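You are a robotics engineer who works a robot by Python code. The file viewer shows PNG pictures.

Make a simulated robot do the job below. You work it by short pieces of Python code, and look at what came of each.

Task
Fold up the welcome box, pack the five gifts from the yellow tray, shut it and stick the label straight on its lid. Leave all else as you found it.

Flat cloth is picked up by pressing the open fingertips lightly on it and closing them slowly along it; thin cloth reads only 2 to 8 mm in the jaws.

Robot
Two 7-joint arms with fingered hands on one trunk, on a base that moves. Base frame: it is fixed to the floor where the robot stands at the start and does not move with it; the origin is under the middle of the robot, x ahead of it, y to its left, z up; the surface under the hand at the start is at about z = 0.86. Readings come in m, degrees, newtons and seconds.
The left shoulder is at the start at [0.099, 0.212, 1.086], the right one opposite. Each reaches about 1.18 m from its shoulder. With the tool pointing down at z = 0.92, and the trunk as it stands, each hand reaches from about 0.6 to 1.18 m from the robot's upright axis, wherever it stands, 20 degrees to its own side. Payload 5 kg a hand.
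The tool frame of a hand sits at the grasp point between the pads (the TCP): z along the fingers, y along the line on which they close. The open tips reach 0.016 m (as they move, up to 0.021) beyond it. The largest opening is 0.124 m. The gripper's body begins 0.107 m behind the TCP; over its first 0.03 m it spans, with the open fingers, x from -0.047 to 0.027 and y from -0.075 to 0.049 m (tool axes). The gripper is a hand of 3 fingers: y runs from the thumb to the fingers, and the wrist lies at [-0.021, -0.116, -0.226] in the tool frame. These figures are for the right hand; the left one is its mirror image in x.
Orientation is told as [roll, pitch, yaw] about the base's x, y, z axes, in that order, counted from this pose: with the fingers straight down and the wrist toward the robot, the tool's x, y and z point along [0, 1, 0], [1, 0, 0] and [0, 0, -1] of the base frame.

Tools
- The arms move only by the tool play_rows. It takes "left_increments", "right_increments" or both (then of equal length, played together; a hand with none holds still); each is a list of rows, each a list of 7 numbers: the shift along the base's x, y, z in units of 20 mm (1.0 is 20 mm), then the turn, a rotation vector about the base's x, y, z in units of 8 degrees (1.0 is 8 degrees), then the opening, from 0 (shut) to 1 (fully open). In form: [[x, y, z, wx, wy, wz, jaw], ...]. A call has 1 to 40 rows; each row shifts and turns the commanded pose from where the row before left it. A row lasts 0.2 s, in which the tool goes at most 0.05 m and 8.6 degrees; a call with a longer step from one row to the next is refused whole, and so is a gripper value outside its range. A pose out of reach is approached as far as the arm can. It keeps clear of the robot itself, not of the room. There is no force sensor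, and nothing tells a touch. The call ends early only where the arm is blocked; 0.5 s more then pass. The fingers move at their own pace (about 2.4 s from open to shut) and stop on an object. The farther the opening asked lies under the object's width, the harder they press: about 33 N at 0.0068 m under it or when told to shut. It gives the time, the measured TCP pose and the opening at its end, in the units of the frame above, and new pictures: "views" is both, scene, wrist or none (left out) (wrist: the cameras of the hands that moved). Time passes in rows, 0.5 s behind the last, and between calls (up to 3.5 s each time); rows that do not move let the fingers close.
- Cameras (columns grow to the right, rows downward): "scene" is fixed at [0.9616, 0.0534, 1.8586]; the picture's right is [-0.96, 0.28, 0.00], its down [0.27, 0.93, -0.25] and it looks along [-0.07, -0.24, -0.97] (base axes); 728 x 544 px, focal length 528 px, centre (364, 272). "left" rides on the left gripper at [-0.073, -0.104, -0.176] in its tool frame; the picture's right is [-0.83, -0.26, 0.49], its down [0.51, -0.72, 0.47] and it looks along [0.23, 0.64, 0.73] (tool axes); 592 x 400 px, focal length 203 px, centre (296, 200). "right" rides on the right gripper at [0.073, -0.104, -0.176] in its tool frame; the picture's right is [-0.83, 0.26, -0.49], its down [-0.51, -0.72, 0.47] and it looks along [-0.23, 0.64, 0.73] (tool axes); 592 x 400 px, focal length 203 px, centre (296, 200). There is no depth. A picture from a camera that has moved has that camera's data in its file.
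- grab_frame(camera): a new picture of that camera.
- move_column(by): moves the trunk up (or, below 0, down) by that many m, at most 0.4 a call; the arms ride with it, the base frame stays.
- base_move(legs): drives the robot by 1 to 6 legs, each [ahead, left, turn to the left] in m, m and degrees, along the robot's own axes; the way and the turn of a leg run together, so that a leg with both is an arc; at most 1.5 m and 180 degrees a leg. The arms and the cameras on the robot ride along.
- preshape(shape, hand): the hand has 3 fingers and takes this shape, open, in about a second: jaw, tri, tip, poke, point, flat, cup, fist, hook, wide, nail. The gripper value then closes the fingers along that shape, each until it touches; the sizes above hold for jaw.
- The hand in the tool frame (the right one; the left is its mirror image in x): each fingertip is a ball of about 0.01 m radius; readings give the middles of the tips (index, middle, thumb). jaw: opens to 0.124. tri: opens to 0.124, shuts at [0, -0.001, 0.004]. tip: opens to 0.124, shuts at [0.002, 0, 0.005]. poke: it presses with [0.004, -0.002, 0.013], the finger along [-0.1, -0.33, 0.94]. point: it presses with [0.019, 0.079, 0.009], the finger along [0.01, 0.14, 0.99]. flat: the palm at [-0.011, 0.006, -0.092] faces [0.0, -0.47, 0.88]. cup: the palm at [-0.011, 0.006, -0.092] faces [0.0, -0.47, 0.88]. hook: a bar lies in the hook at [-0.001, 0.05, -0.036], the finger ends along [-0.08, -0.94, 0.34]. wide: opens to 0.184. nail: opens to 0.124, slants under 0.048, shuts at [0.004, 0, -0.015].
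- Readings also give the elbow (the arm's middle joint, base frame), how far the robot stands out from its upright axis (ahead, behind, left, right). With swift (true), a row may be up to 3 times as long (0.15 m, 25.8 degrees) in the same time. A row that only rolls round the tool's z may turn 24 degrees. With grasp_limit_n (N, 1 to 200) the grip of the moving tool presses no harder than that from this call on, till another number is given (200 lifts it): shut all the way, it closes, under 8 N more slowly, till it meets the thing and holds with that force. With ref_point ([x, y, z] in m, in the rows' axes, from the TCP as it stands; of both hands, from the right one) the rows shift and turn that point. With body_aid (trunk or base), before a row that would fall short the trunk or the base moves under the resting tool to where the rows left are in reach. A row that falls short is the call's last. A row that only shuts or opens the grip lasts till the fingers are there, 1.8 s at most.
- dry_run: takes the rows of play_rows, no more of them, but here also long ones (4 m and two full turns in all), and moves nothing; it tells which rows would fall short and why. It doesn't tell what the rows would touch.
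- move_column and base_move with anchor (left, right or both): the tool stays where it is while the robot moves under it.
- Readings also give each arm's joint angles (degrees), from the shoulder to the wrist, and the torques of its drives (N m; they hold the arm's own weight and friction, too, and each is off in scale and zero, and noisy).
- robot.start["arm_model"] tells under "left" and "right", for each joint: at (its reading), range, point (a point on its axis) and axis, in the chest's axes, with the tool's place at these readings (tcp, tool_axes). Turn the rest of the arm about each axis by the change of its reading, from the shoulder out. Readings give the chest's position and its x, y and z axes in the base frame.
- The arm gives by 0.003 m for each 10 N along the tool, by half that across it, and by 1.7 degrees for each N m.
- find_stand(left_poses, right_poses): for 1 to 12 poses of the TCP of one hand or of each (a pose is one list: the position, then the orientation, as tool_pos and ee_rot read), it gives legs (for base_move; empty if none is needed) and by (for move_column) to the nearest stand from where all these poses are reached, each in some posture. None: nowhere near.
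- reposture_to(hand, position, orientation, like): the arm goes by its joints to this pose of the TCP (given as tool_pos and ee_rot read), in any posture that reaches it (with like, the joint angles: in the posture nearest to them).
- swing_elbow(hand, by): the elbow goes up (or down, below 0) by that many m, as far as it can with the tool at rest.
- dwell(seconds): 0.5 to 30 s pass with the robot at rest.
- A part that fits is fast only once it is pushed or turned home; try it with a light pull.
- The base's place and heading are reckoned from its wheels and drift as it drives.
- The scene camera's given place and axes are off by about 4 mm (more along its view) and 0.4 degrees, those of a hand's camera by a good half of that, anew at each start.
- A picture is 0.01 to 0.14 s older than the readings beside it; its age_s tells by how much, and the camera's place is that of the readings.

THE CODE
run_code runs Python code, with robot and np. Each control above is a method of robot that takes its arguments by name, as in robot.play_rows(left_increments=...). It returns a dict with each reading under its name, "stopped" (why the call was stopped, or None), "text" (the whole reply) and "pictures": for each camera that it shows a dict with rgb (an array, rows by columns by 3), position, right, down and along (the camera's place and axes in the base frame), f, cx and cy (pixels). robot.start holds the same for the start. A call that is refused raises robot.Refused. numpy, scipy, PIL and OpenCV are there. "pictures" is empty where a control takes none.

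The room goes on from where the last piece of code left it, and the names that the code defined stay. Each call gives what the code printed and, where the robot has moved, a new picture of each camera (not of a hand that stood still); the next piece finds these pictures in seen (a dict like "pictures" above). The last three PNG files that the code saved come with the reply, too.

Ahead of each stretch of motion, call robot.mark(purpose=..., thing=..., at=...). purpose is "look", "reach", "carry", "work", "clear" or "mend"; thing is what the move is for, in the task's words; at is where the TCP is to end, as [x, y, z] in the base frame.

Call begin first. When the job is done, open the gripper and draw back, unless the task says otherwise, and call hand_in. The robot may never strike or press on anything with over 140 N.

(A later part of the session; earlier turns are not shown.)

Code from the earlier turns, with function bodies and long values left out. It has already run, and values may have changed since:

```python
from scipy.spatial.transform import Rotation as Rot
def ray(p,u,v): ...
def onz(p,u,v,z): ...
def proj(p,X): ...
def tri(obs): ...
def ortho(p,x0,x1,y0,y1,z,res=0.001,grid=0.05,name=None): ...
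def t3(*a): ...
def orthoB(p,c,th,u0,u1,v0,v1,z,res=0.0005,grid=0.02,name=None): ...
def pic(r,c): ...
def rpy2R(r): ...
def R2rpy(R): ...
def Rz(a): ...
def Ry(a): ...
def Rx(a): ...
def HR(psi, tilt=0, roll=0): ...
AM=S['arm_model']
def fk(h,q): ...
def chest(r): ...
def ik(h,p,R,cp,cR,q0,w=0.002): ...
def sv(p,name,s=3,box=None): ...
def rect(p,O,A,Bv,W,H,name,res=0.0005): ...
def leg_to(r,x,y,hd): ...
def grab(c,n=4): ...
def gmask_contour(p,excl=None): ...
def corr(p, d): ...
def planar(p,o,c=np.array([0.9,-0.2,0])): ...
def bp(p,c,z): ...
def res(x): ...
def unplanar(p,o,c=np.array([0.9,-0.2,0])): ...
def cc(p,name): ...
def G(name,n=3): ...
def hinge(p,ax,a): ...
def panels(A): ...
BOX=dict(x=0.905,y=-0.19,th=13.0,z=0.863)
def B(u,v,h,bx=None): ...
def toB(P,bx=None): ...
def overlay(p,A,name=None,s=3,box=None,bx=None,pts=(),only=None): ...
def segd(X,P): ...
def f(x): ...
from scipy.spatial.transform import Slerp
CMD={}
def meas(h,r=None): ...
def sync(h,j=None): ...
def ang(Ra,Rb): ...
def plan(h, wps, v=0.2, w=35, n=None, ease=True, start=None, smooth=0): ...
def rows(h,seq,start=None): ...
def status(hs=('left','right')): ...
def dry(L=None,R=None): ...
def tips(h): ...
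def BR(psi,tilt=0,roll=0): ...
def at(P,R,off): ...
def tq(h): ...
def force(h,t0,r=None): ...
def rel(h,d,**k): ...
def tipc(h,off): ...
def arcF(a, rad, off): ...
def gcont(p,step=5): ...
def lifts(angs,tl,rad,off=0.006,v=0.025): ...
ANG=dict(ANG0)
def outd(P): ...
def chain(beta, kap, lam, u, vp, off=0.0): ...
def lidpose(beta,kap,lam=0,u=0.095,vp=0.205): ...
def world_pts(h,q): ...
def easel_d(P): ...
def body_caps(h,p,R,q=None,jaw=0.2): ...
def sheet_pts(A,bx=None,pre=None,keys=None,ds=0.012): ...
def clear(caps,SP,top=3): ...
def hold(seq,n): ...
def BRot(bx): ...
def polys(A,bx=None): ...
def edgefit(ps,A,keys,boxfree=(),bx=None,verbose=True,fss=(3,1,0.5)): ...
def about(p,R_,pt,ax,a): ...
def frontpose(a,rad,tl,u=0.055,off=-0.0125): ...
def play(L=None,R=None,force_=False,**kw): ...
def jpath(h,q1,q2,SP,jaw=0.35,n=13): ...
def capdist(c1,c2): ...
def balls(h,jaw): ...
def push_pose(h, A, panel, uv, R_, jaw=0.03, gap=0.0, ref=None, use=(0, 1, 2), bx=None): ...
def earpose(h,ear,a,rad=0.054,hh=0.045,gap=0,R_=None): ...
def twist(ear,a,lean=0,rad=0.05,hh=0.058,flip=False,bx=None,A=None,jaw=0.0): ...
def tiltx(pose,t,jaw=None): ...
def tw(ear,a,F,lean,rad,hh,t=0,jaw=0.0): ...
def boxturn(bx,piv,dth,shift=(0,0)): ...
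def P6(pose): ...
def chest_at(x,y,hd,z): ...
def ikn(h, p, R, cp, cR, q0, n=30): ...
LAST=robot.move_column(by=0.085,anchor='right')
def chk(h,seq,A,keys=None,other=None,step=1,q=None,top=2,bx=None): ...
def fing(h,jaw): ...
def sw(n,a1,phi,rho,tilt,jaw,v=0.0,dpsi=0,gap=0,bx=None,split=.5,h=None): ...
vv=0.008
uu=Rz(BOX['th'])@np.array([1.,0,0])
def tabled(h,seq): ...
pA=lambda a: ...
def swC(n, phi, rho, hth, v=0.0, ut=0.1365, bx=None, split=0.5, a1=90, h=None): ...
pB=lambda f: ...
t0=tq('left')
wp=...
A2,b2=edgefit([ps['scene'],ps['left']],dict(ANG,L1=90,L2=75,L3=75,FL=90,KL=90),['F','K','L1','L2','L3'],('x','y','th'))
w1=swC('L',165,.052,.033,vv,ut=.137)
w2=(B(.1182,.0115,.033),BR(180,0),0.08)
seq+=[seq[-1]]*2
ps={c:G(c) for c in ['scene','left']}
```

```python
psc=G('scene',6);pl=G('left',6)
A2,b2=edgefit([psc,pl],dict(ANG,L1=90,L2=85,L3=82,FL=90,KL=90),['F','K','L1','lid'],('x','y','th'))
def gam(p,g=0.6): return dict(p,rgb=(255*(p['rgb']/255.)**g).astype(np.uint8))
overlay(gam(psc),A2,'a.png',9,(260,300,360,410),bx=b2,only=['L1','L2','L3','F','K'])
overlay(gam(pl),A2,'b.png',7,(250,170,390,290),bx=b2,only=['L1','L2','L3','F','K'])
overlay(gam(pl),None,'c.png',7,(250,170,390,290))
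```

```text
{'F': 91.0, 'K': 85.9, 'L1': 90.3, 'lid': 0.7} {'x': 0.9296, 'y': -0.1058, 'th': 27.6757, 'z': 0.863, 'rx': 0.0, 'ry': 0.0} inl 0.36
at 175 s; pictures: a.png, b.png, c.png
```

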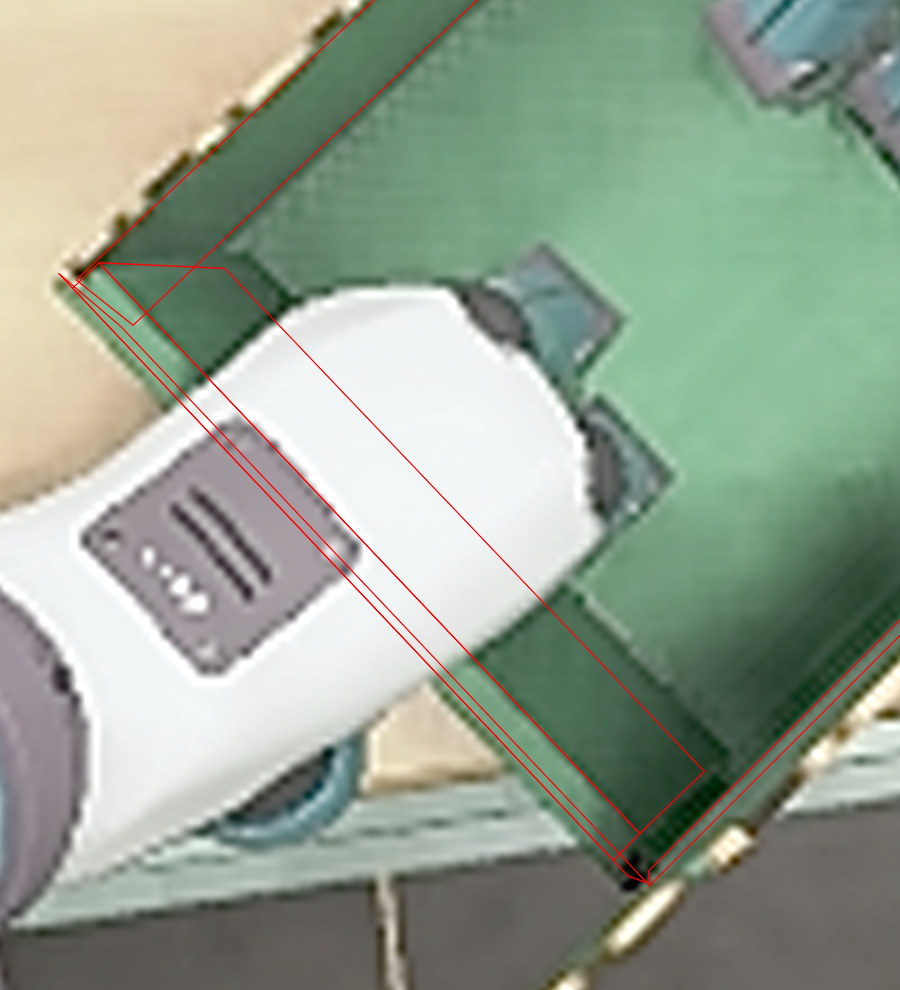

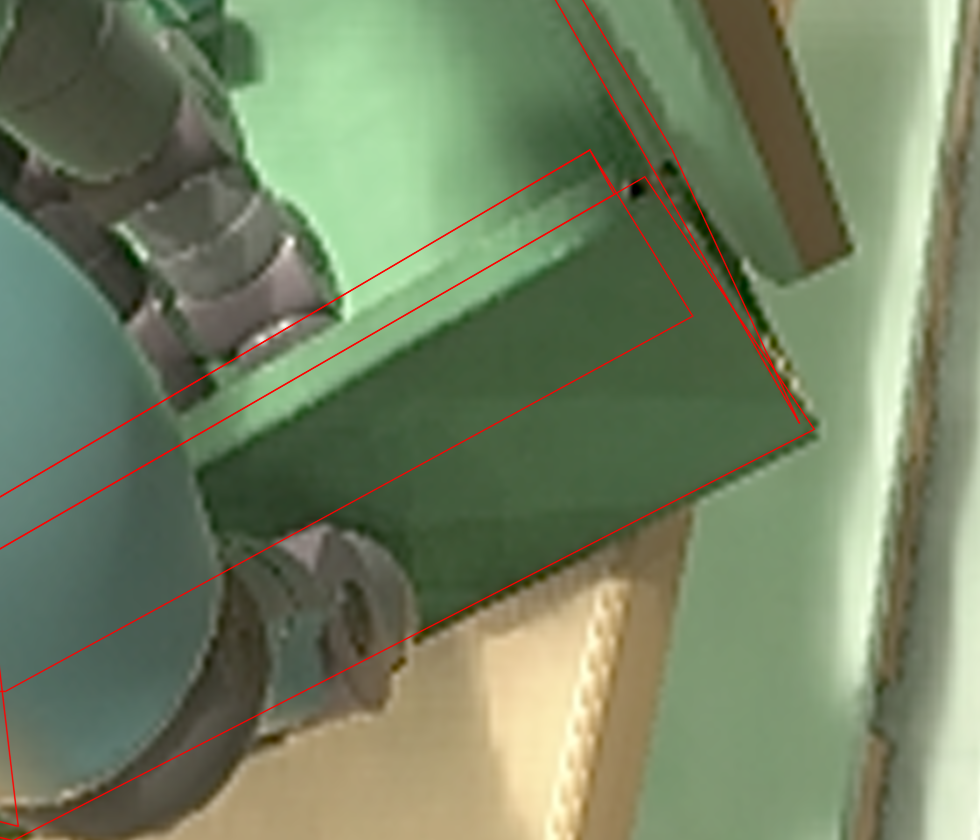

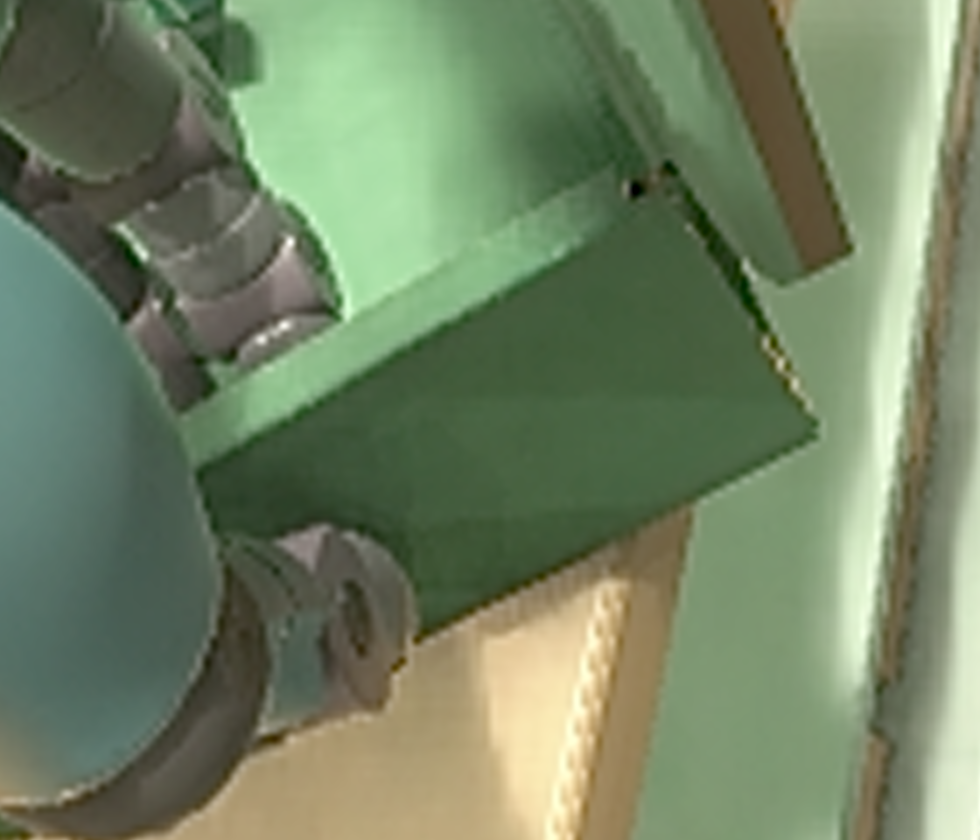

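```python
BOX.update(x=0.9290,y=-0.1060,th=27.7)
p0,R0_,_=CMD['left'];piv=(.122,.01,.040)
def rock(a,dz=0,du=0):
    p,R_=about(p0,R0_,piv,(0,1,0),a);return (p+[0,0,dz]+uu*du,R_,0.0)
print(R2rpy(rock(12)[1]),toB(rock(12)[0]))
seq=plan('left',[rock(13,.002)],w=10);seq+=[seq[-1]]
robot.mark(purpose='work',thing='tabs of the left side wall',at=[float(x) for x in seq[-1][0]])
play(seq)
psc=G('scene',4);pl=G('left',4)
overlay(gam(psc),None,'a.png',9,(260,300,360,410));overlay(gam(pl),None,'c.png',7,(250,170,390,290))
print([toB(x) for x in tips('left')],force('left',t0));status(['right'])
```

```text
[  -0.0531  -11.9999 -152.0444] [0.116  0.0121 0.0423]
left B [0.1165 0.0116 0.045 ] err mm [ 0.7 -0.3  0.6] deg 0.5 w 0.0129 q [ 24  53 -33 114  83 -53 -41] el [1.38 0.41 1.09]
[array([0.1045, 0.0206, 0.0451]), array([ 0.103 , -0.0039,  0.0447]), array([0.1268, 0.0123, 0.0412])] [ 8.4626 21.5656 -2.6326]
right B [-0.0461  0.0054  0.0222] err mm [-0.  -1.5  9.7] deg 0.4 w 0.0146 q [ 58  37 -70  90 112 -55 -72] el [0.36 0.06 1.13]
at 178 s; pictures: scene, left, a.png, c.png
```

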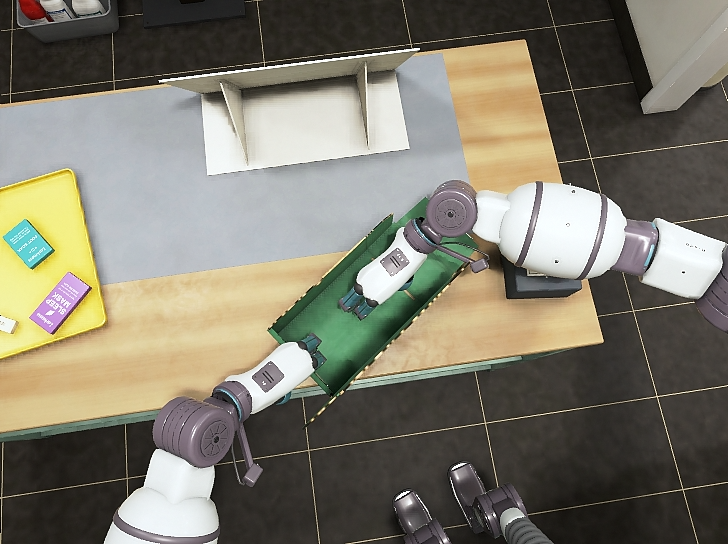

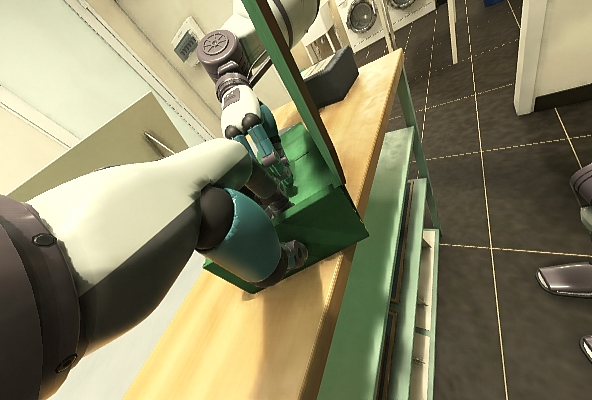

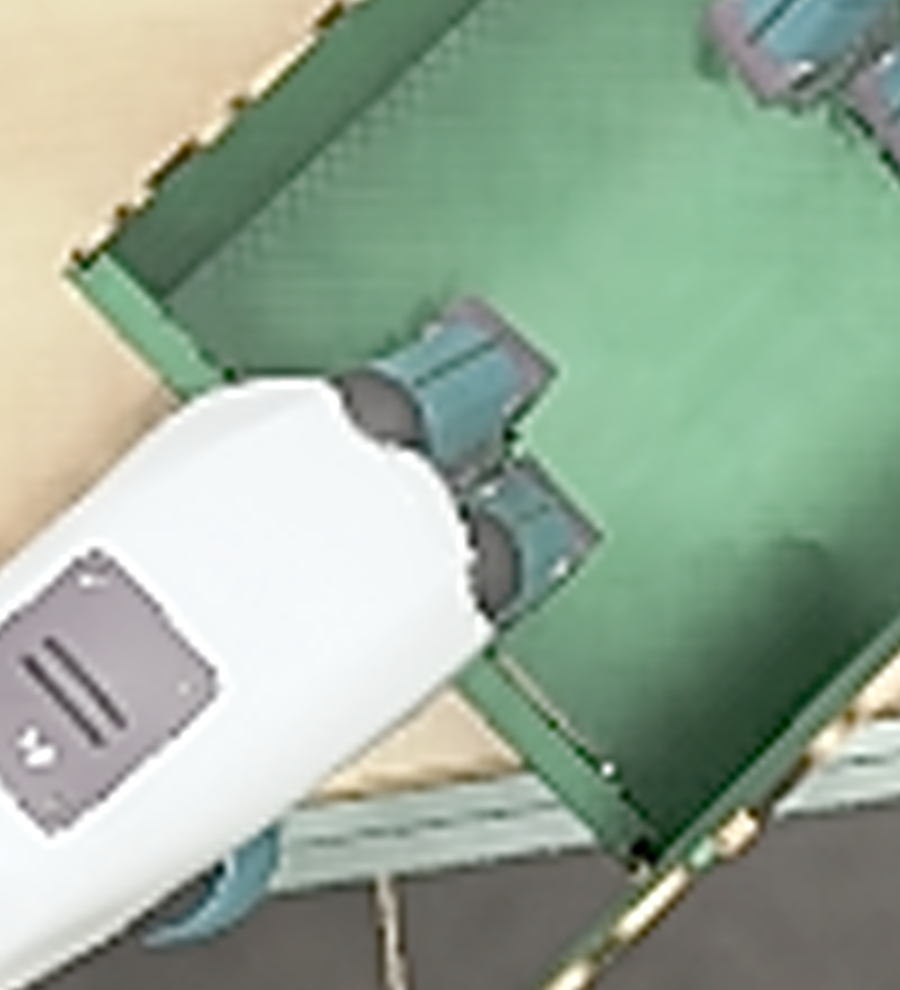

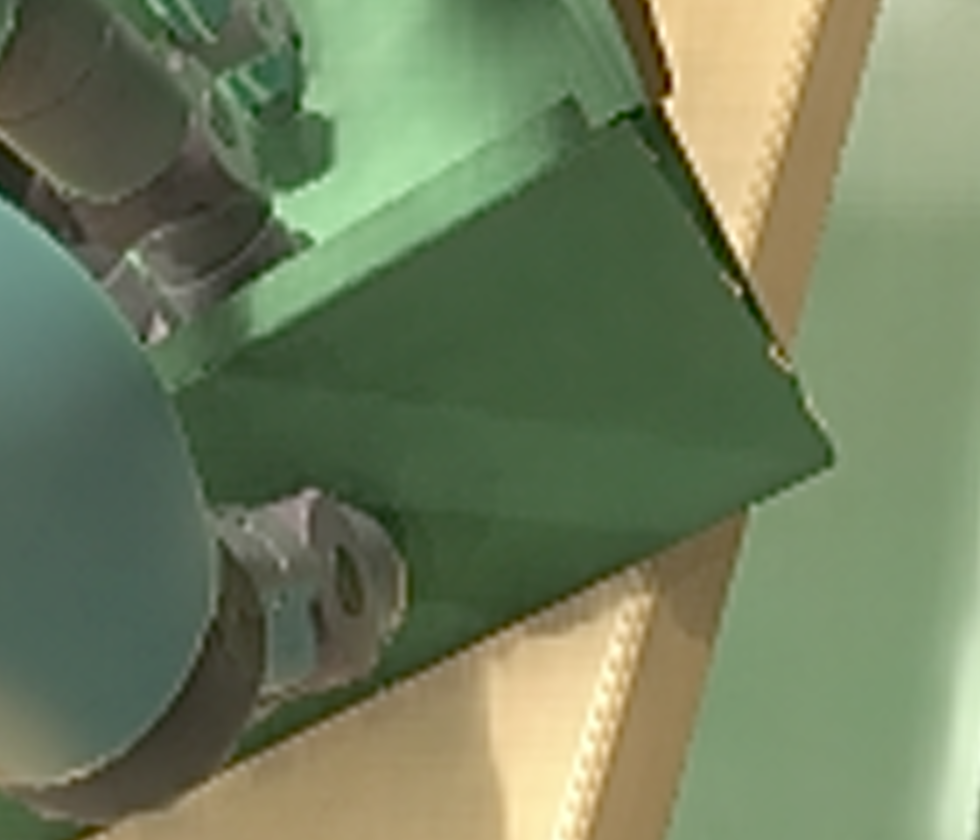

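```python
ANG.update(L1=90,L2=90,L3=90,FL=90,KL=90,F=90.5,K=87)
def boxat(x,od,th):
    y=-0.1
    for _ in range(3): y+= (od-outd(np.array([x,y,0.86])))/np.cos(np.radians(8.45))
    return dict(x=x,y=float(y),th=th,z=0.863)
cp,cR=chest(LAST)
def qpath(h,poses,q=None,c=None):
    cp,cR=c or chest(LAST);q=np.array(LAST[h+'_joint angles'] if q is None else q,float);o=[];cur=[*fkw(h,q,cp,cR),0]
    for ps_ in poses:
        for pp,RR,_ in plan(h,[ps_],start=cur,v=.25,w=60,ease=False): q,e=ikn(h,pp,RR,cp,cR,q)
        cur=[ps_[0],ps_[1],0];o.append((q.round().astype(int).tolist(),round(e,3)))
    return o
def fkw(h,q,cp,cR):
    a,b,_,_=fk(h,q);return cp+cR@a,cR@b
for x,od,th in [(.98,-.085,-28),(.95,-.085,-28),(1.0,-.08,-24)]:
    bx=boxat(x,od,th);print(bx,[round(outd(B(u,v,0,bx)),3) for u,v in[(-.1215,.0785),(-.263,.0725),(-.263,.02),(-.263,0)]])
    print(' L',qpath('left',[(B(.117,.011,.042,bx),HR(th+180,0),0)]))
    P=[twist('FR',a,0,.055,.055,bx=bx,A=dict(ANG,F=F_)) for a,F_ in[(0,90),(70,89),(135,79),(94,90)]]
    P+=[twist('KR',a,30,.051,.05,bx=bx,A=dict(ANG,K=87.5)) for a in(0,70,136,93)]
    P+=[sw('R',0,0,.055,75,.1,.035,gap=.03,bx=bx),sw('R',90,0,.055,60,.4,.02,bx=bx),swC('R',150,.05,.037,.01,bx=bx)]
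    for o in qpath('right',P): print('  R',o)
print(np.array(AM['right']['range']).T)
```

```text
{'x': 0.98, 'y': -0.08995174672175694, 'th': -28, 'z': 0.863} [np.float64(0.03), np.float64(0.071), np.float64(0.022), np.float64(0.003)]
 L [([53, 38, -48, 81, 92, -98, -93], np.float64(0.0))]
  R ([70, 38, -79, 97, 105, -84, -90], np.float64(0.0))
  R ([60, 46, -75, 117, 67, -53, -8], np.float64(0.0))
  R ([52, 34, -64, 117, 32, -83, 64], np.float64(0.0))
  R ([55, 43, -72, 122, 42, -61, 27], np.float64(0.0))
  R ([13, 26, -60, 137, -27, -96, 103], np.float64(0.0))
  R ([45, 48, -67, 124, 50, -47, 44], np.float64(0.0))
  R ([62, 25, -72, 91, 100, -78, -33], np.float64(0.0))
  R ([51, 42, -67, 112, 78, -53, 8], np.float64(0.0))
  R ([24, 53, -85, 96, 42, 65, -11], np.float64(0.0))
  R ([29, 57, -70, 124, 73, 23, -33], np.float64(0.0))
  R ([111, 24, -147, 123, 164, 33, -60], np.float64(0.002))
{'x': 0.95, 'y': -0.08549256875767033, 'th': -28, 'z': 0.863} [np.float64(0.03), np.float64(0.071), np.float64(0.022), np.float64(0.003)]
 L [([53, 37, -48, 83, 92, -97, -90], np.float64(0.0))]
  R ([69, 41, -79, 99, 105, -85, -91], np.float64(0.0))
  R ([59, 50, -74, 119, 69, -52, -10], np.float64(0.0))
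  R ([51, 37, -64, 120, 33, -81, 63], np.float64(0.0))
  R ([54, 46, -71, 124, 43, -59, 25], np.float64(0.0))
  R ([11, 30, -58, 140, -26, -94, 103], np.float64(0.0))
  R ([44, 52, -66, 125, 52, -44, 42], np.float64(0.0))
  R ([61, 29, -72, 94, 101, -78, -34], np.float64(0.0))
  R ([51, 46, -67, 114, 80, -52, 6], np.float64(0.0))
  R ([-19, 15, -1, 96, 141, -66, -127], np.float64(0.0))
  R ([-8, 34, -19, 125, 120, -21, -93], np.float64(0.0))
  R ([12, 19, -25, 126, 35, -76, -16], np.float64(0.0))
{'x': 1.0, 'y': -0.08786959970905081, 'th': -24, 'z': 0.863} [np.float64(0.028), np.float64(0.06), np.float64(0.01), np.float64(-0.01)]
 L [([52, 40, -46, 83, 93, -96, -91], np.float64(0.0))]
  R ([71, 34, -80, 93, 105, -87, -93], np.float64(0.0))
  R ([62, 43, -76, 114, 71, -54, -13], np.float64(0.0))
  R ([54, 32, -66, 115, 34, -81, 61], np.float64(0.0))
  R ([57, 41, -73, 119, 45, -60, 22], np.float64(0.0))
  R ([14, 27, -59, 137, -24, -93, 100], np.float64(0.0))
  R ([47, 46, -67, 121, 55, -47, 38], np.float64(0.0))
  R ([62, 22, -72, 88, 100, -81, -36], np.float64(0.0))
  R ([52, 39, -67, 109, 81, -55, 3], np.float64(0.0))
  R ([-14, 15, -5, 94, 140, -65, -126], np.float64(0.0))
  R ([-1, 33, -25, 122, 117, -21, -89], np.float64(0.0))
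  R ([18, 18, -31, 121, 36, -75, -15], np.float64(0.0))
[[ -66.  -23. -147.    2. -164. -115. -172.]
 [ 170.  147.  147.  144.  164.  115.  172.]]
at 178 s; pictures: none, as the robot has not moved
```

```python
psc=G('scene',4)
overlay(psc,None,'a.png',8,(485,235,605,315))
print(onz(psc,(505,298),0.86),onz(psc,(505,262),.86))
```

```text
Traceback (most recent call last):
  File "code80", line 3, in <module>
    print(onz(psc,(505,298),0.86),onz(psc,(505,262),.86))
          ~~~^^^^^^^^^^^^^^^^^^^^
TypeError: onz() missing 1 required positional argument: 'z'
at 178 s; pictures: a.png
```

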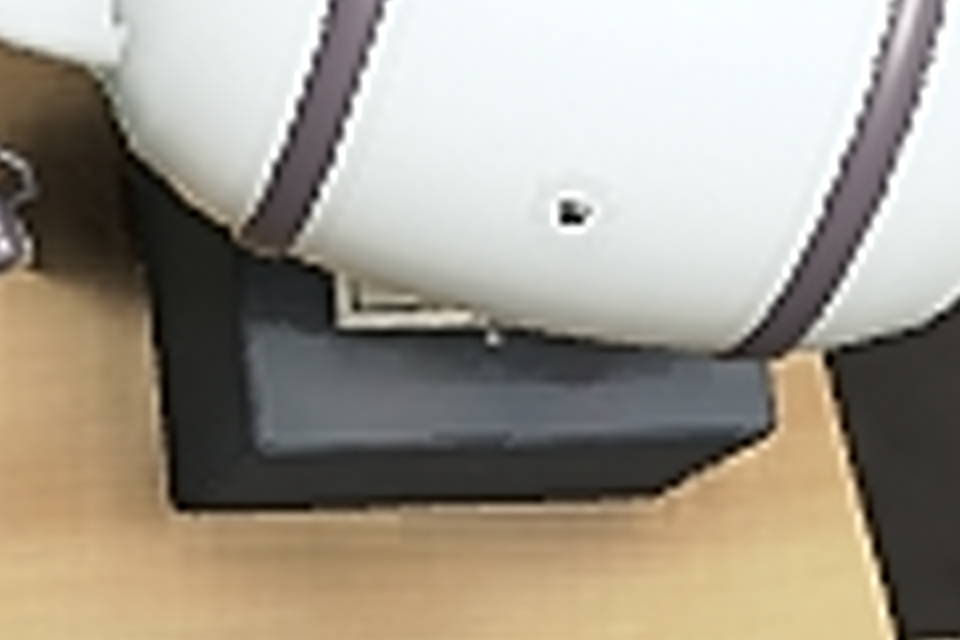

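```python
D1=onz(psc,506.9,299,0.86);D2=onz(psc,500.6,256,.86);print(D1,D2)
dd=(D2-D1)/np.linalg.norm(D2-D1);DSP=np.array([D1+dd*t for t in np.linspace(0,.14,15)])
BX0=dict(BOX);BX1=boxat(.945,-.08,-28)
def bxi(s):
    d={k:BX0[k]+(BX1[k]-BX0[k])*s for k in('x','y','th','z')};d['x']+=0.022*np.sin(np.pi*s);return d
for s in np.linspace(0,1,9):
    b=bxi(s);X=sheet_pts(ANG,bx=b,keys=['R3'])['R3'];print(round(s,2),round(np.linalg.norm(X[:,None,:2]-DSP[None,:,:2],axis=2).min()-.005,3),round(outd(B(0.02,.03,0,b)),3))
def carry(pose,b0,b1,dz=0):
    Q=Rz(b1['th']-b0['th']);o0=np.array([b0['x'],b0['y'],b0['z']]);o1=np.array([b1['x'],b1['y'],b1['z']+dz])
    return (o1+Q@(pose[0]-o0),Q@pose[1],pose[2])
seat=rock(-2,-.002)
neutral=rock(0,0.0005)
sL=plan('left',[seat,neutral],w=14)
n0=len(sL)
turn=plan('left',[carry(neutral,BX0,bxi(s),.001) for s in np.linspace(0,1,9)[1:]],w=24,start=sL[-1])
gF=twist('FR',0,0,.055,.055,bx=BX1,A=ANG,jaw=.3)
upR=(CMD['right'][0]+[0,0,.10],Slerp([0,1],Rot.from_matrix([CMD['right'][1],gF[1]]))(.25).as_matrix(),.15)
sR1=plan('right',[upR],v=.15)
print(len(sL),len(sR1),len(turn))
sR2=plan('right',[(gF[0]+[0,0,.07],gF[1],.3)],start=sR1[-1],n=len(turn))
L=sL+[sL[-1]]*(len(sR1)-2)+turn
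R=[CMD['right']]*(len(sL))+sR1+sR2[:]
cp,cR=chest(LAST);qr=np.array(LAST['right_joint angles']);ql=np.array(LAST['left_joint angles'])
for i in range(0,max(len(L),len(R)),2):
    l=L[min(i,len(L)-1)];r_=R[min(i,len(R)-1)]
    qr,e=ikn('right',r_[0],r_[1],cp,cR,qr);ql,e2=ikn('left',l[0],l[1],cp,cR,ql)
    k=i-(len(L)-len(turn));s=0 if k<0 else (R2rpy(l[1])[2]-R2rpy(neutral[1])[2]+180)%360-180;s=s/(BX1['th']-BX0['th'])
    c=body_caps('right',r_[0],r_[1],qr,r_[2]);c2=body_caps('left',l[0],l[1],ql,0.1);SP=sheet_pts(ANG,bx=bxi(s),keys=['F','FR','K','KR','lid','WR','WL','T'])
    print(i,round(s,2),clear(c,SP,2),clear(c2,SP,1),capdist(c,c2),round(min(easel_d((a+b_)/2)-r for a,b_,r in list(c.values())+list(c2.values())),2))
print(dry(L,R))
```

```text
[ 0.6233 -0.0596  0.86  ] [ 0.6045 -0.1446  0.86  ]
0.0 0.041 -0.072
0.12 0.037 -0.068
0.25 0.035 -0.064
0.38 0.037 -0.061
0.5 0.048 -0.058
0.62 0.049 -0.057
0.75 0.041 -0.057
0.88 0.034 -0.057
1.0 0.057 -0.058
9 5 14
0 -0.0 [(-0.002, 'cam', 'WR'), (0.006, 'bracket', 'WR')] [(0.045, 'hand', 'WL')] (0.088, 'idx1', 'idx1') 0.22
2 -0.0 [(-0.002, 'cam', 'WR'), (0.006, 'bracket', 'WR')] [(0.042, 'cam', 'WL')] (0.084, 'idx1', 'idx1') 0.22
4 -0.0 [(-0.002, 'cam', 'WR'), (0.006, 'bracket', 'WR')] [(0.028, 'cam', 'WL')] (0.08, 'idx1', 'idx1') 0.22
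6 -0.0 [(-0.002, 'cam', 'WR'), (0.006, 'bracket', 'WR')] [(0.016, 'cam', 'WL')] (0.076, 'idx1', 'idx1') 0.22
8 -0.0 [(-0.002, 'cam', 'WR'), (0.006, 'bracket', 'WR')] [(0.021, 'cam', 'WL')] (0.078, 'idx1', 'idx1') 0.22
10 -0.0 [(-0.008, 'cam', 'WR'), (0.009, 'bracket', 'WR')] [(0.021, 'cam', 'WL')] (0.074, 'idx1', 'idx1') 0.2
12 0.02 [(0.026, 'cam', 'WR'), (0.048, 'bracket', 'WR')] [(0.021, 'cam', 'WL')] (0.071, 'mid1', 'hand') 0.19
14 0.17 [(0.057, 'cam', 'WR'), (0.057, 'idx1', 'lid')] [(0.021, 'cam', 'WL')] (0.084, 'mid1', 'hand') 0.19
16 0.33 [(0.056, 'idx1', 'lid'), (0.063, 'hand', 'lid')] [(0.021, 'cam', 'WL')] (0.103, 'mid1', 'hand') 0.19
18 0.5 [(0.056, 'idx1', 'lid'), (0.059, 'idx1', 'WR')] [(0.021, 'cam', 'WL')] (0.13, 'mid1', 'hand') 0.2
20 0.67 [(0.065, 'idx1', 'WR'), (0.066, 'idx1', 'lid')] [(0.021, 'cam', 'WL')] (0.155, 'mid1', 'hand') 0.21
22 0.83 [(0.071, 'thumb1', 'FR'), (0.079, 'thumb1', 'F')] [(0.017, 'fore', 'WL')] (0.177, 'mid1', 'hand') 0.22
24 0.98 [(0.084, 'thumb1', 'FR'), (0.088, 'mid1', 'F')] [(0.006, 'fore', 'WL')] (0.197, 'mid1', 'hand') 0.23
26 1.0 [(0.089, 'mid1', 'FR'), (0.089, 'thumb1', 'FR')] [(0.005, 'fore', 'WL')] (0.212, 'mid1', 'hand') 0.24
every row is in reach
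left fingertips at the last pose, as now bent (base frame): [[1.045, -0.11, 0.904], [1.033, -0.131, 0.904], [1.062, -0.128, 0.906]]
right fingertips at the last pose, as now bent (base frame): [[0.753, -0.05, 0.986], [0.774, -0.061, 0.986], [0.745, -0.084, 0.988]]
at 178 s; pictures: scene
```

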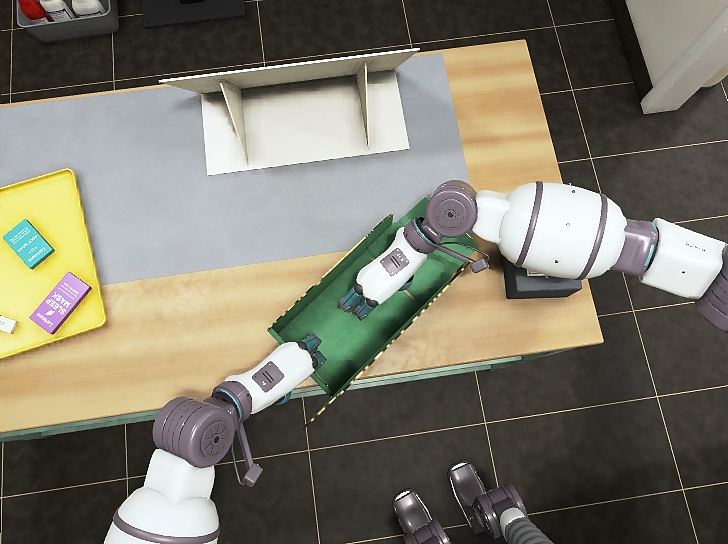

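```python
robot.mark(purpose='work',thing='tabs of the left side wall',at=[float(x) for x in neutral[0]])
play(sL)
print([toB(x) for x in tips('left')])
upR=(CMD['right'][0]+[0,0,.10]+Rz(BOX['th'])@[-.01,-.012,0],Slerp([0,1],Rot.from_matrix([CMD['right'][1],gF[1]]))(.3).as_matrix(),.15)
sR1=plan('right',[(CMD['right'][0]+[0,0,.014],None),upR],v=.15)
sR2=plan('right',[(gF[0]+[0,0,.07],gF[1],.3)],start=sR1[-1],n=len(turn)-2)
L=[CMD['left']]*(len(sR1)-1)+turn
robot.mark(purpose='carry',thing='welcome box, turned so that its right side overhangs',at=[float(x) for x in turn[-1][0]])
play(L,sR1+sR2)
ps={c:G(c) for c in ['scene','left','right']}
A2,b2=edgefit(list(ps.values()),ANG,['F','K','lid'],('x','y','th'),bx=BX1)
overlay(ps['scene'],A2,'a.png',3,(240,210,560,450),bx=b2);overlay(ps['left'],A2,'b.png',2,bx=b2);overlay(ps['right'],A2,'c.png',2,bx=b2)
```

```text
left B [0.1154 0.0134 0.043 ] err mm [-0.8  1.   1.5] deg 0.5 w 0.0139 q [ 32  51 -39 115  71 -65 -28] el [1.37 0.37 1.09]
[array([0.1044, 0.0216, 0.0407]), array([ 0.1032, -0.0014,  0.0418]), array([0.1273, 0.013 , 0.041 ])]
left B [ 0.1005 -0.0727  0.0439] err mm [-1.  -0.3  1.4] deg 0.6 w 0.0096 q [ 52  37 -48  86  92 -96 -88] el [1.31 0.22 1.11]
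right B [-0.1377  0.1143  0.1295] err mm [ 0.4 -0.8  0.5] deg 0.2 w 0.0362 q [ 73  44 -76 104 108 -88 -86] el [0.33 0.03 1.23]
{'F': 93.6, 'K': 86.0, 'lid': 0.7} {'x': 0.9372, 'y': -0.0823, 'th': -26.1615, 'z': 0.863, 'rx': 0.0, 'ry': 0.0} inl 0.16
at 184 s; pictures: scene, right, left, a.png, b.png, c.png
```

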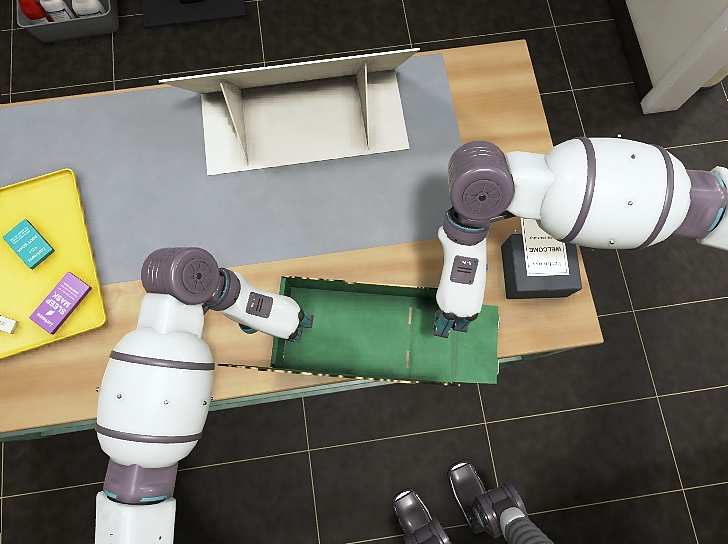

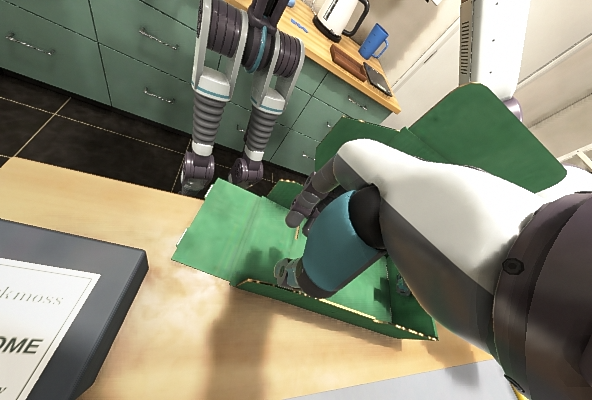

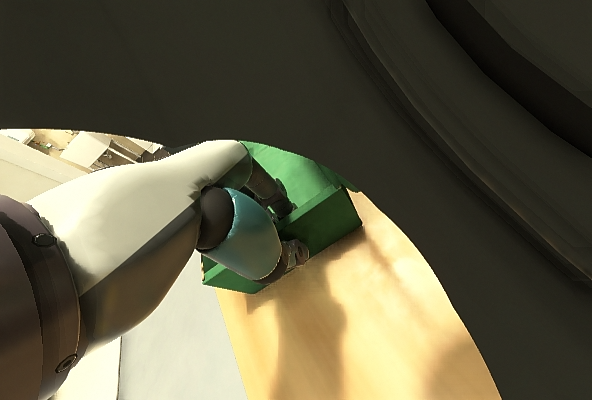

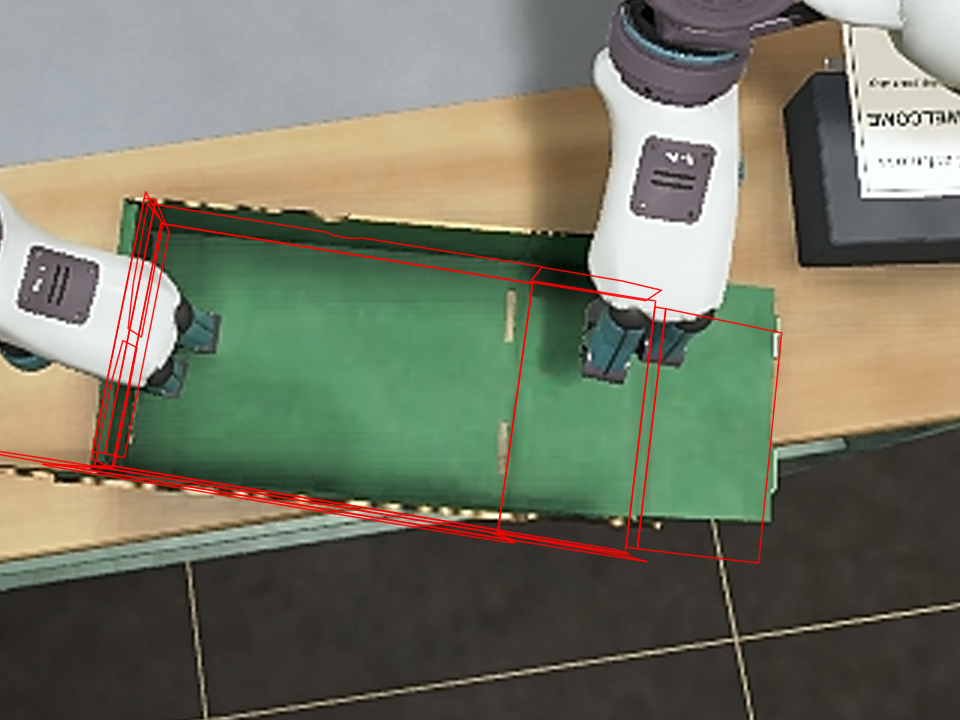

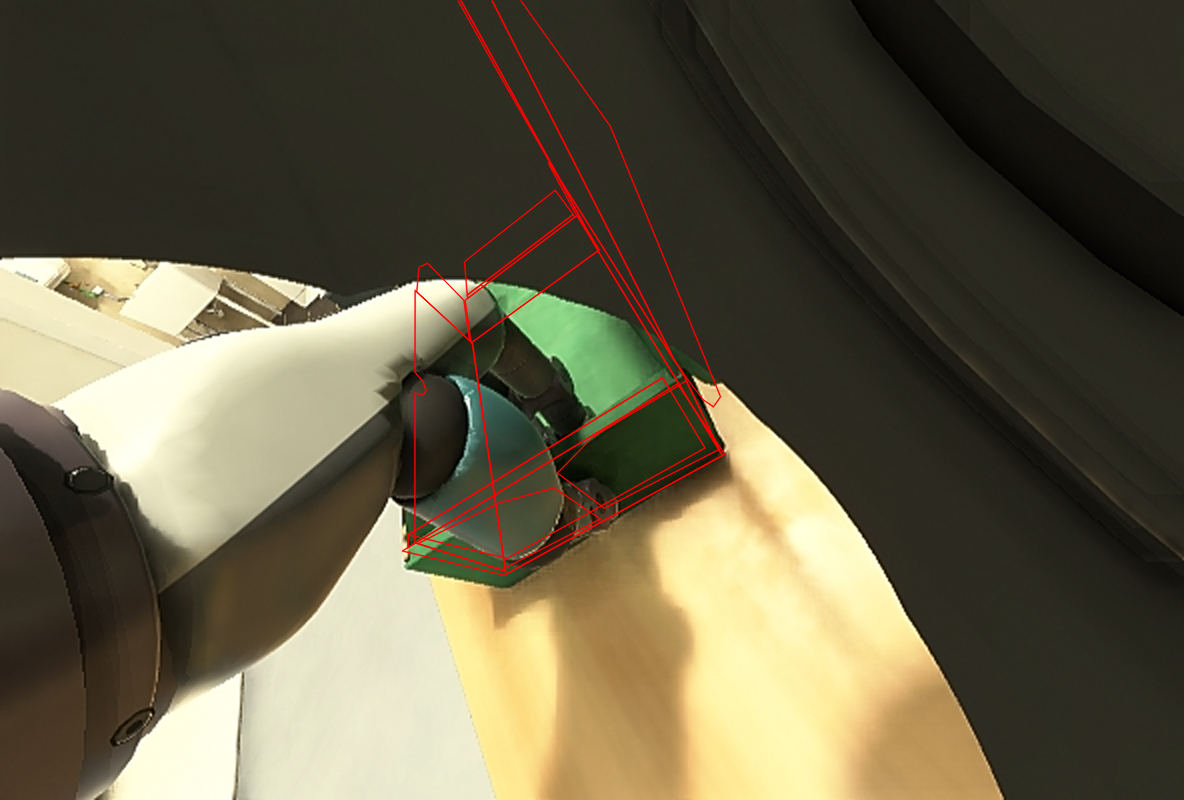

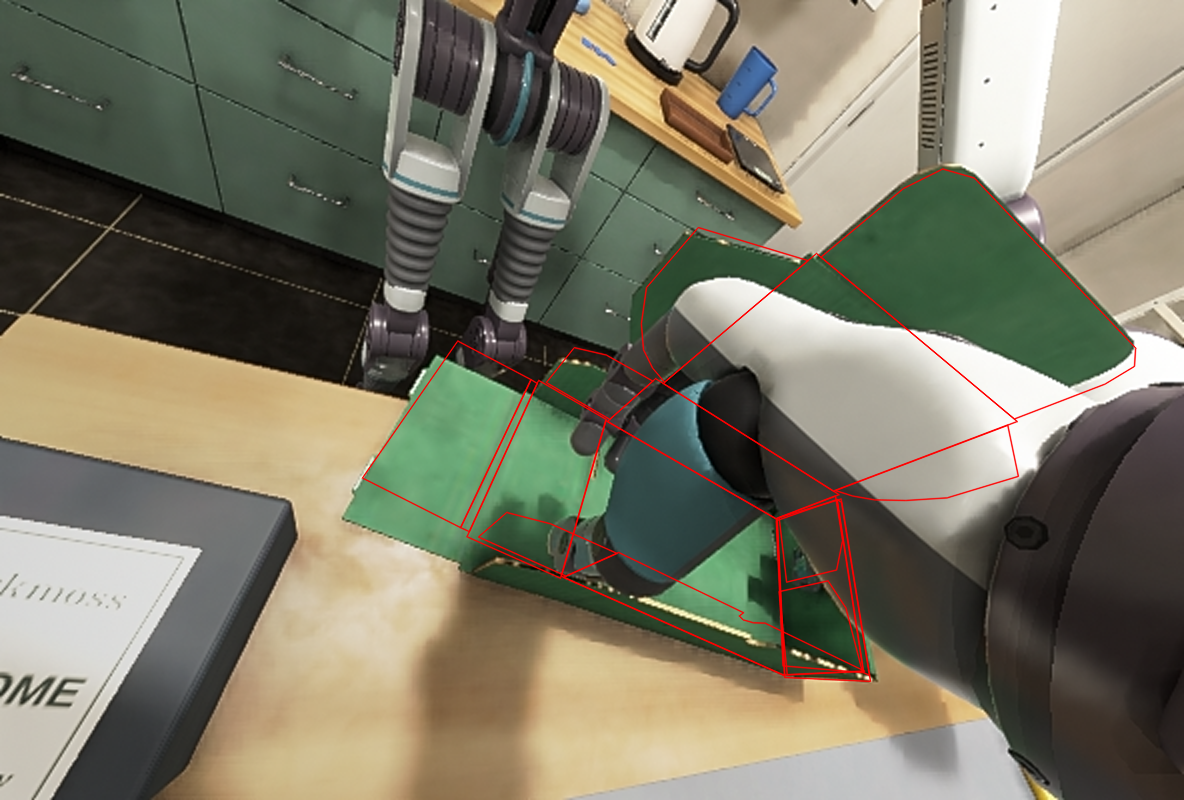

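```python
A2,b2=edgefit([ps['scene'],ps['right']],dict(ANG,F=91),['F','K','lid'],('x','y','th'),bx=dict(BX1,x=.942,y=-.097,th=-21),fss=(6,3,1,.5))
overlay(ps['scene'],A2,'a.png',3,(190,210,560,450),bx=b2);overlay(ps['right'],A2,'c.png',2,bx=b2)
c2=body_caps('left',*meas('left'),np.array(LAST['left_joint angles']),0.1)
print(clear(c2,sheet_pts(A2,bx=b2,keys=['lid','WL','T']),4),LAST['left_fingertips'])
BOX.update({k:b2[k] for k in('x','y','th')});print([toB(x) for x in tips('left')]);status()
```

```text
{'F': 92.1, 'K': 85.8, 'lid': 0.9} {'x': 0.933, 'y': -0.0866, 'th': -21.85, 'z': 0.863, 'rx': 0.0, 'ry': 0.0} inl 0.32
[(0.017, 'fore', 'WL'), (0.038, 'cam', 'WL'), (0.039, 'fore2', 'WL'), (0.047, 'hand', 'WL')] [[-0.0091, 0.0135, 0.0044], [0.0162, 0.0116, 0.0021], [-0.0011, -0.0114, 0.002]]
[array([0.1115, 0.0202, 0.0395]), array([ 0.111 , -0.0052,  0.0417]), array([0.1355, 0.0099, 0.0419])]
left B [0.124  0.0098 0.0439] err mm [-1.  -0.3  1.4] deg 0.6 w 0.0096 q [ 52  37 -48  86  92 -96 -88] el [1.31 0.22 1.11]
right B [-0.1728 -0.0501  0.1295] err mm [ 0.4 -0.8  0.5] deg 0.2 w 0.0362 q [ 73  44 -76 104 108 -88 -86] el [0.33 0.03 1.23]
at 184 s; pictures: a.png, c.png
```

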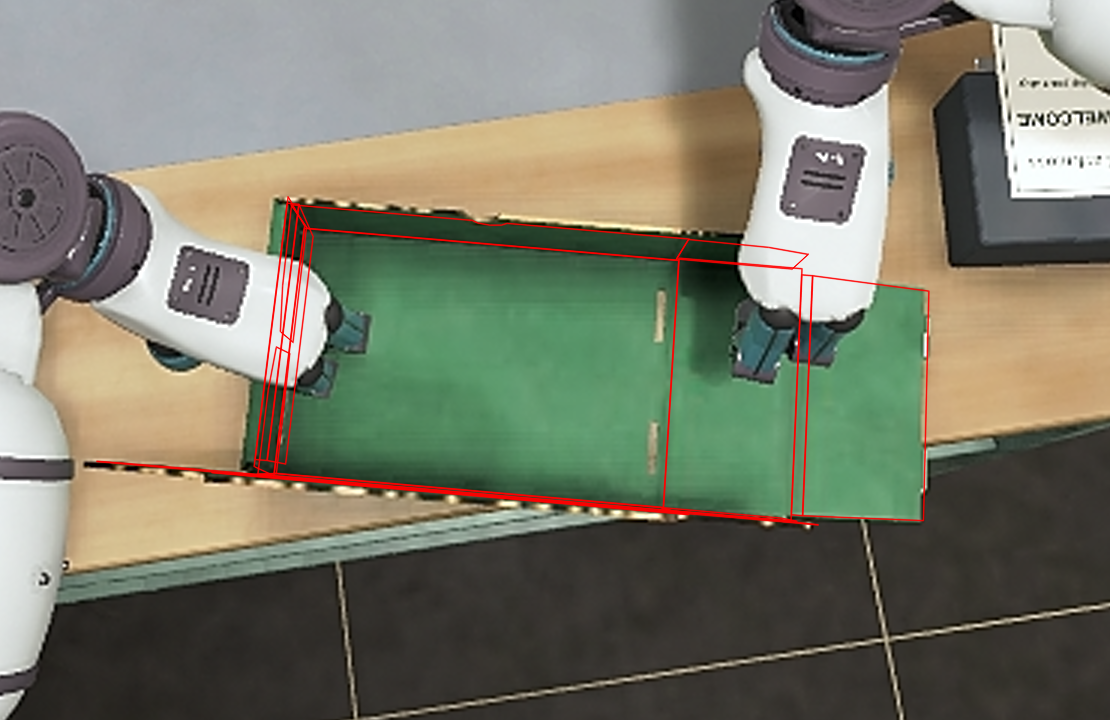

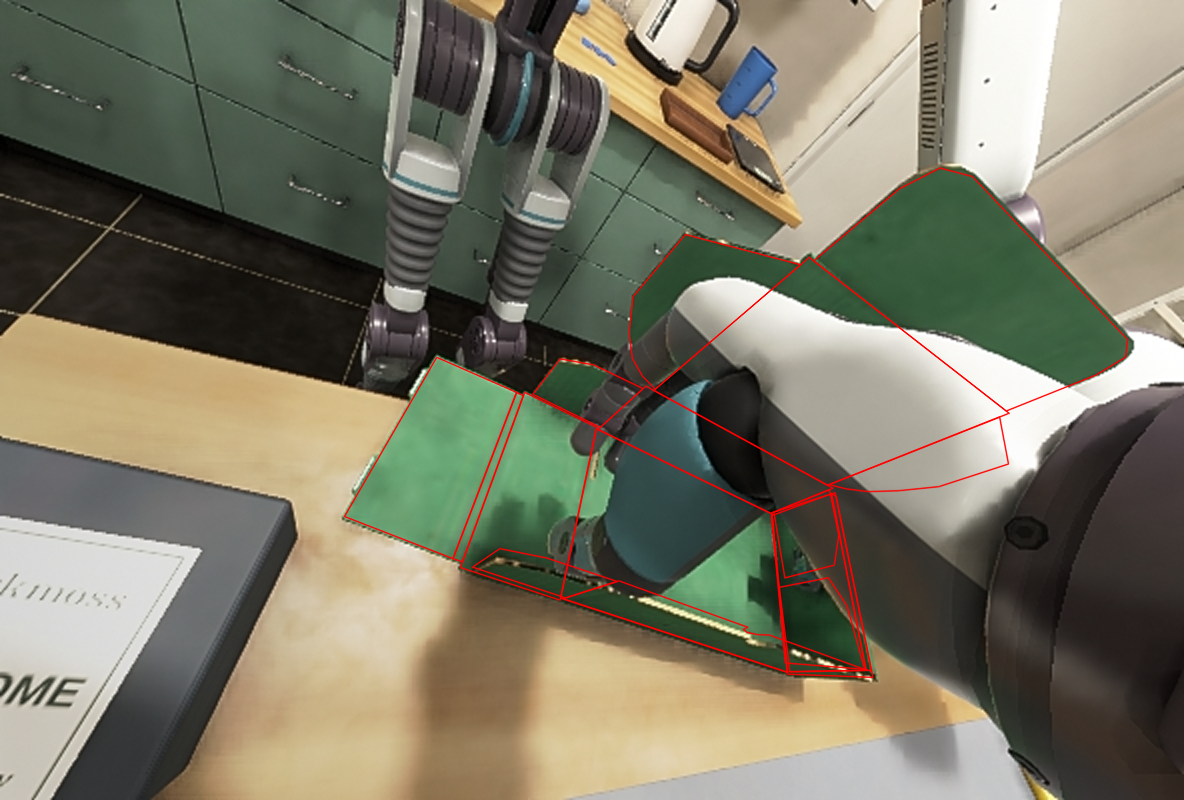

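```python
Ar,br=edgefit([ps['right']],dict(ANG,F=91),['F','K','lid'],('x','y','th'),bx=BOX,fss=(3,1,.5))
As,bs=edgefit([ps['scene']],dict(ANG,F=90.5,K=86),['K'],('x','y','th'),bx=BOX,fss=(3,1,.5))
overlay(ps['right'],Ar,'c.png',2,bx=br)
BR0={k:br[k] for k in('x','y','th','z')}
BR1=boxturn(BR0,(.121,.01),-6)
def bxl(b0,b1,s): return {k:b0[k]+(b1[k]-b0[k])*s for k in('x','y','th','z')}
gF=twist('FR',0,0,.055,.055,bx=BR0,A=dict(ANG,F=90.5),jaw=.3)
s0=plan('right',[(gF[0]+[0,0,.04],gF[1],.3),gF+(.1,)],v=.15,smooth=1)
tws=[twist('FR',a,0,.055,.055,bx=bxl(BR0,BR1,min(1,a/70)),A=dict(ANG,F=F_)) for a,F_ in [(10,90),(20,90),(30,90),(40,90),(50,89.5),(60,89),(70,89),(80,88.5),(90,87.5),(100,86),(110,85),(120,84),(130,83),(137,82)]]
s1=plan('right',tws,w=34,start=[gF[0],gF[1],0])
q=chk('right',s0,ANG,keys=['K','lid','T','WR','F'],step=2,bx=BR0)
q=chk('right',s1,ANG,keys=['K','lid','T','WR','KR'],step=3,bx=BR1,q=q)
print(dry(None,s0+s1))
```

```text
{'F': 89.9, 'K': 85.4, 'lid': 1.9} {'x': 0.9319, 'y': -0.0863, 'th': -21.7584, 'z': 0.863, 'rx': 0.0, 'ry': 0.0} inl 0.26
{'K': 86.7} {'x': 0.9368, 'y': -0.0863, 'th': -21.7447, 'z': 0.863, 'rx': 0.0, 'ry': 0.0} inl 0.59
0 [-0.174 -0.056  0.122] [ 72  43 -76 103 108 -88 -88] 0.0 [(0.08, 'idx1', 'WR'), (0.082, 'mid1', 'WR')] (0.214, 'mid1', 'hand') low 0.147 eas 0.23
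2 [-0.175 -0.077  0.093] [ 72  41 -78  98 107 -91 -96] 0.0 [(0.068, 'mid1', 'F'), (0.071, 'thumb1', 'F')] (0.219, 'hand', 'hand') low 0.118 eas 0.21
4 [-0.175 -0.08   0.065] [ 70  41 -78  96 105 -90 -98] 0.0 [(0.052, 'mid1', 'F'), (0.058, 'hand', 'F')] (0.217, 'hand', 'hand') low 0.09 eas 0.2
5 [-0.175 -0.08   0.059] [ 70  41 -79  96 105 -90 -98] 0.0 [(0.05, 'mid1', 'F'), (0.053, 'hand', 'F')] (0.217, 'hand', 'hand') low 0.084 eas 0.2
0 [-0.176 -0.078  0.059] [ 70  41 -78  96 105 -89 -97] 0.0 [(0.141, 'hand', 'WR'), (0.144, 'mid1', 'WR')] (0.216, 'hand', 'hand') low 0.084 eas 0.2
3 [-0.175 -0.056  0.059] [ 67  45 -77 102 104 -78 -81] 0.0 [(0.121, 'hand', 'WR'), (0.123, 'idx1', 'WR')] (0.206, 'hand', 'hand') low 0.084 eas 0.23
6 [-0.168 -0.033  0.059] [ 64  49 -76 109  98 -65 -61] 0.0 [(0.101, 'idx1', 'WR'), (0.102, 'hand', 'WR')] (0.193, 'hand', 'hand') low 0.084 eas 0.28
9 [-0.157 -0.014  0.06 ] [ 62  52 -76 116  86 -55 -37] 0.0 [(0.088, 'idx1', 'WR'), (0.089, 'hand', 'WR')] (0.177, 'hand', 'hand') low 0.084 eas 0.32
12 [-0.141 -0.001  0.06 ] [ 58  52 -74 122  66 -52  -7] 0.0 [(0.081, 'hand', 'WR'), (0.081, 'hand', 'lid')] (0.161, 'hand', 'hand') low 0.085 eas 0.37
15 [-0.123 -0.002  0.062] [ 53  49 -70 124  49 -57  20] 0.0 [(0.053, 'cam', 'WR'), (0.074, 'bracket', 'WR')] (0.145, 'hand', 'hand') low 0.086 eas 0.39
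18 [-0.105 -0.009  0.063] [ 50  45 -66 125  37 -67  42] 0.0 [(0.03, 'cam', 'WR'), (0.049, 'cam', 'lid')] (0.133, 'idx1', 'hand') low 0.086 eas 0.38
21 [-0.09  -0.022  0.064] [ 48  39 -64 124  29 -80  60] 0.0 [(0.005, 'cam', 'T'), (0.018, 'cam', 'lid')] (0.129, 'hand', 'hand') low 0.085 eas 0.37
23 [-0.086 -0.027  0.064] [ 48  38 -63 123  28 -85  65] 0.0 [(0.009, 'cam', 'T'), (0.025, 'cam', 'lid')] (0.129, 'hand', 'hand') low 0.084 eas 0.36
every row is in reach
right fingertips at the last pose, as now bent (base frame): [[0.858, -0.104, 0.919], [0.835, -0.11, 0.917], [0.834, -0.052, 0.926]]
at 184 s; pictures: scene, c.png
```

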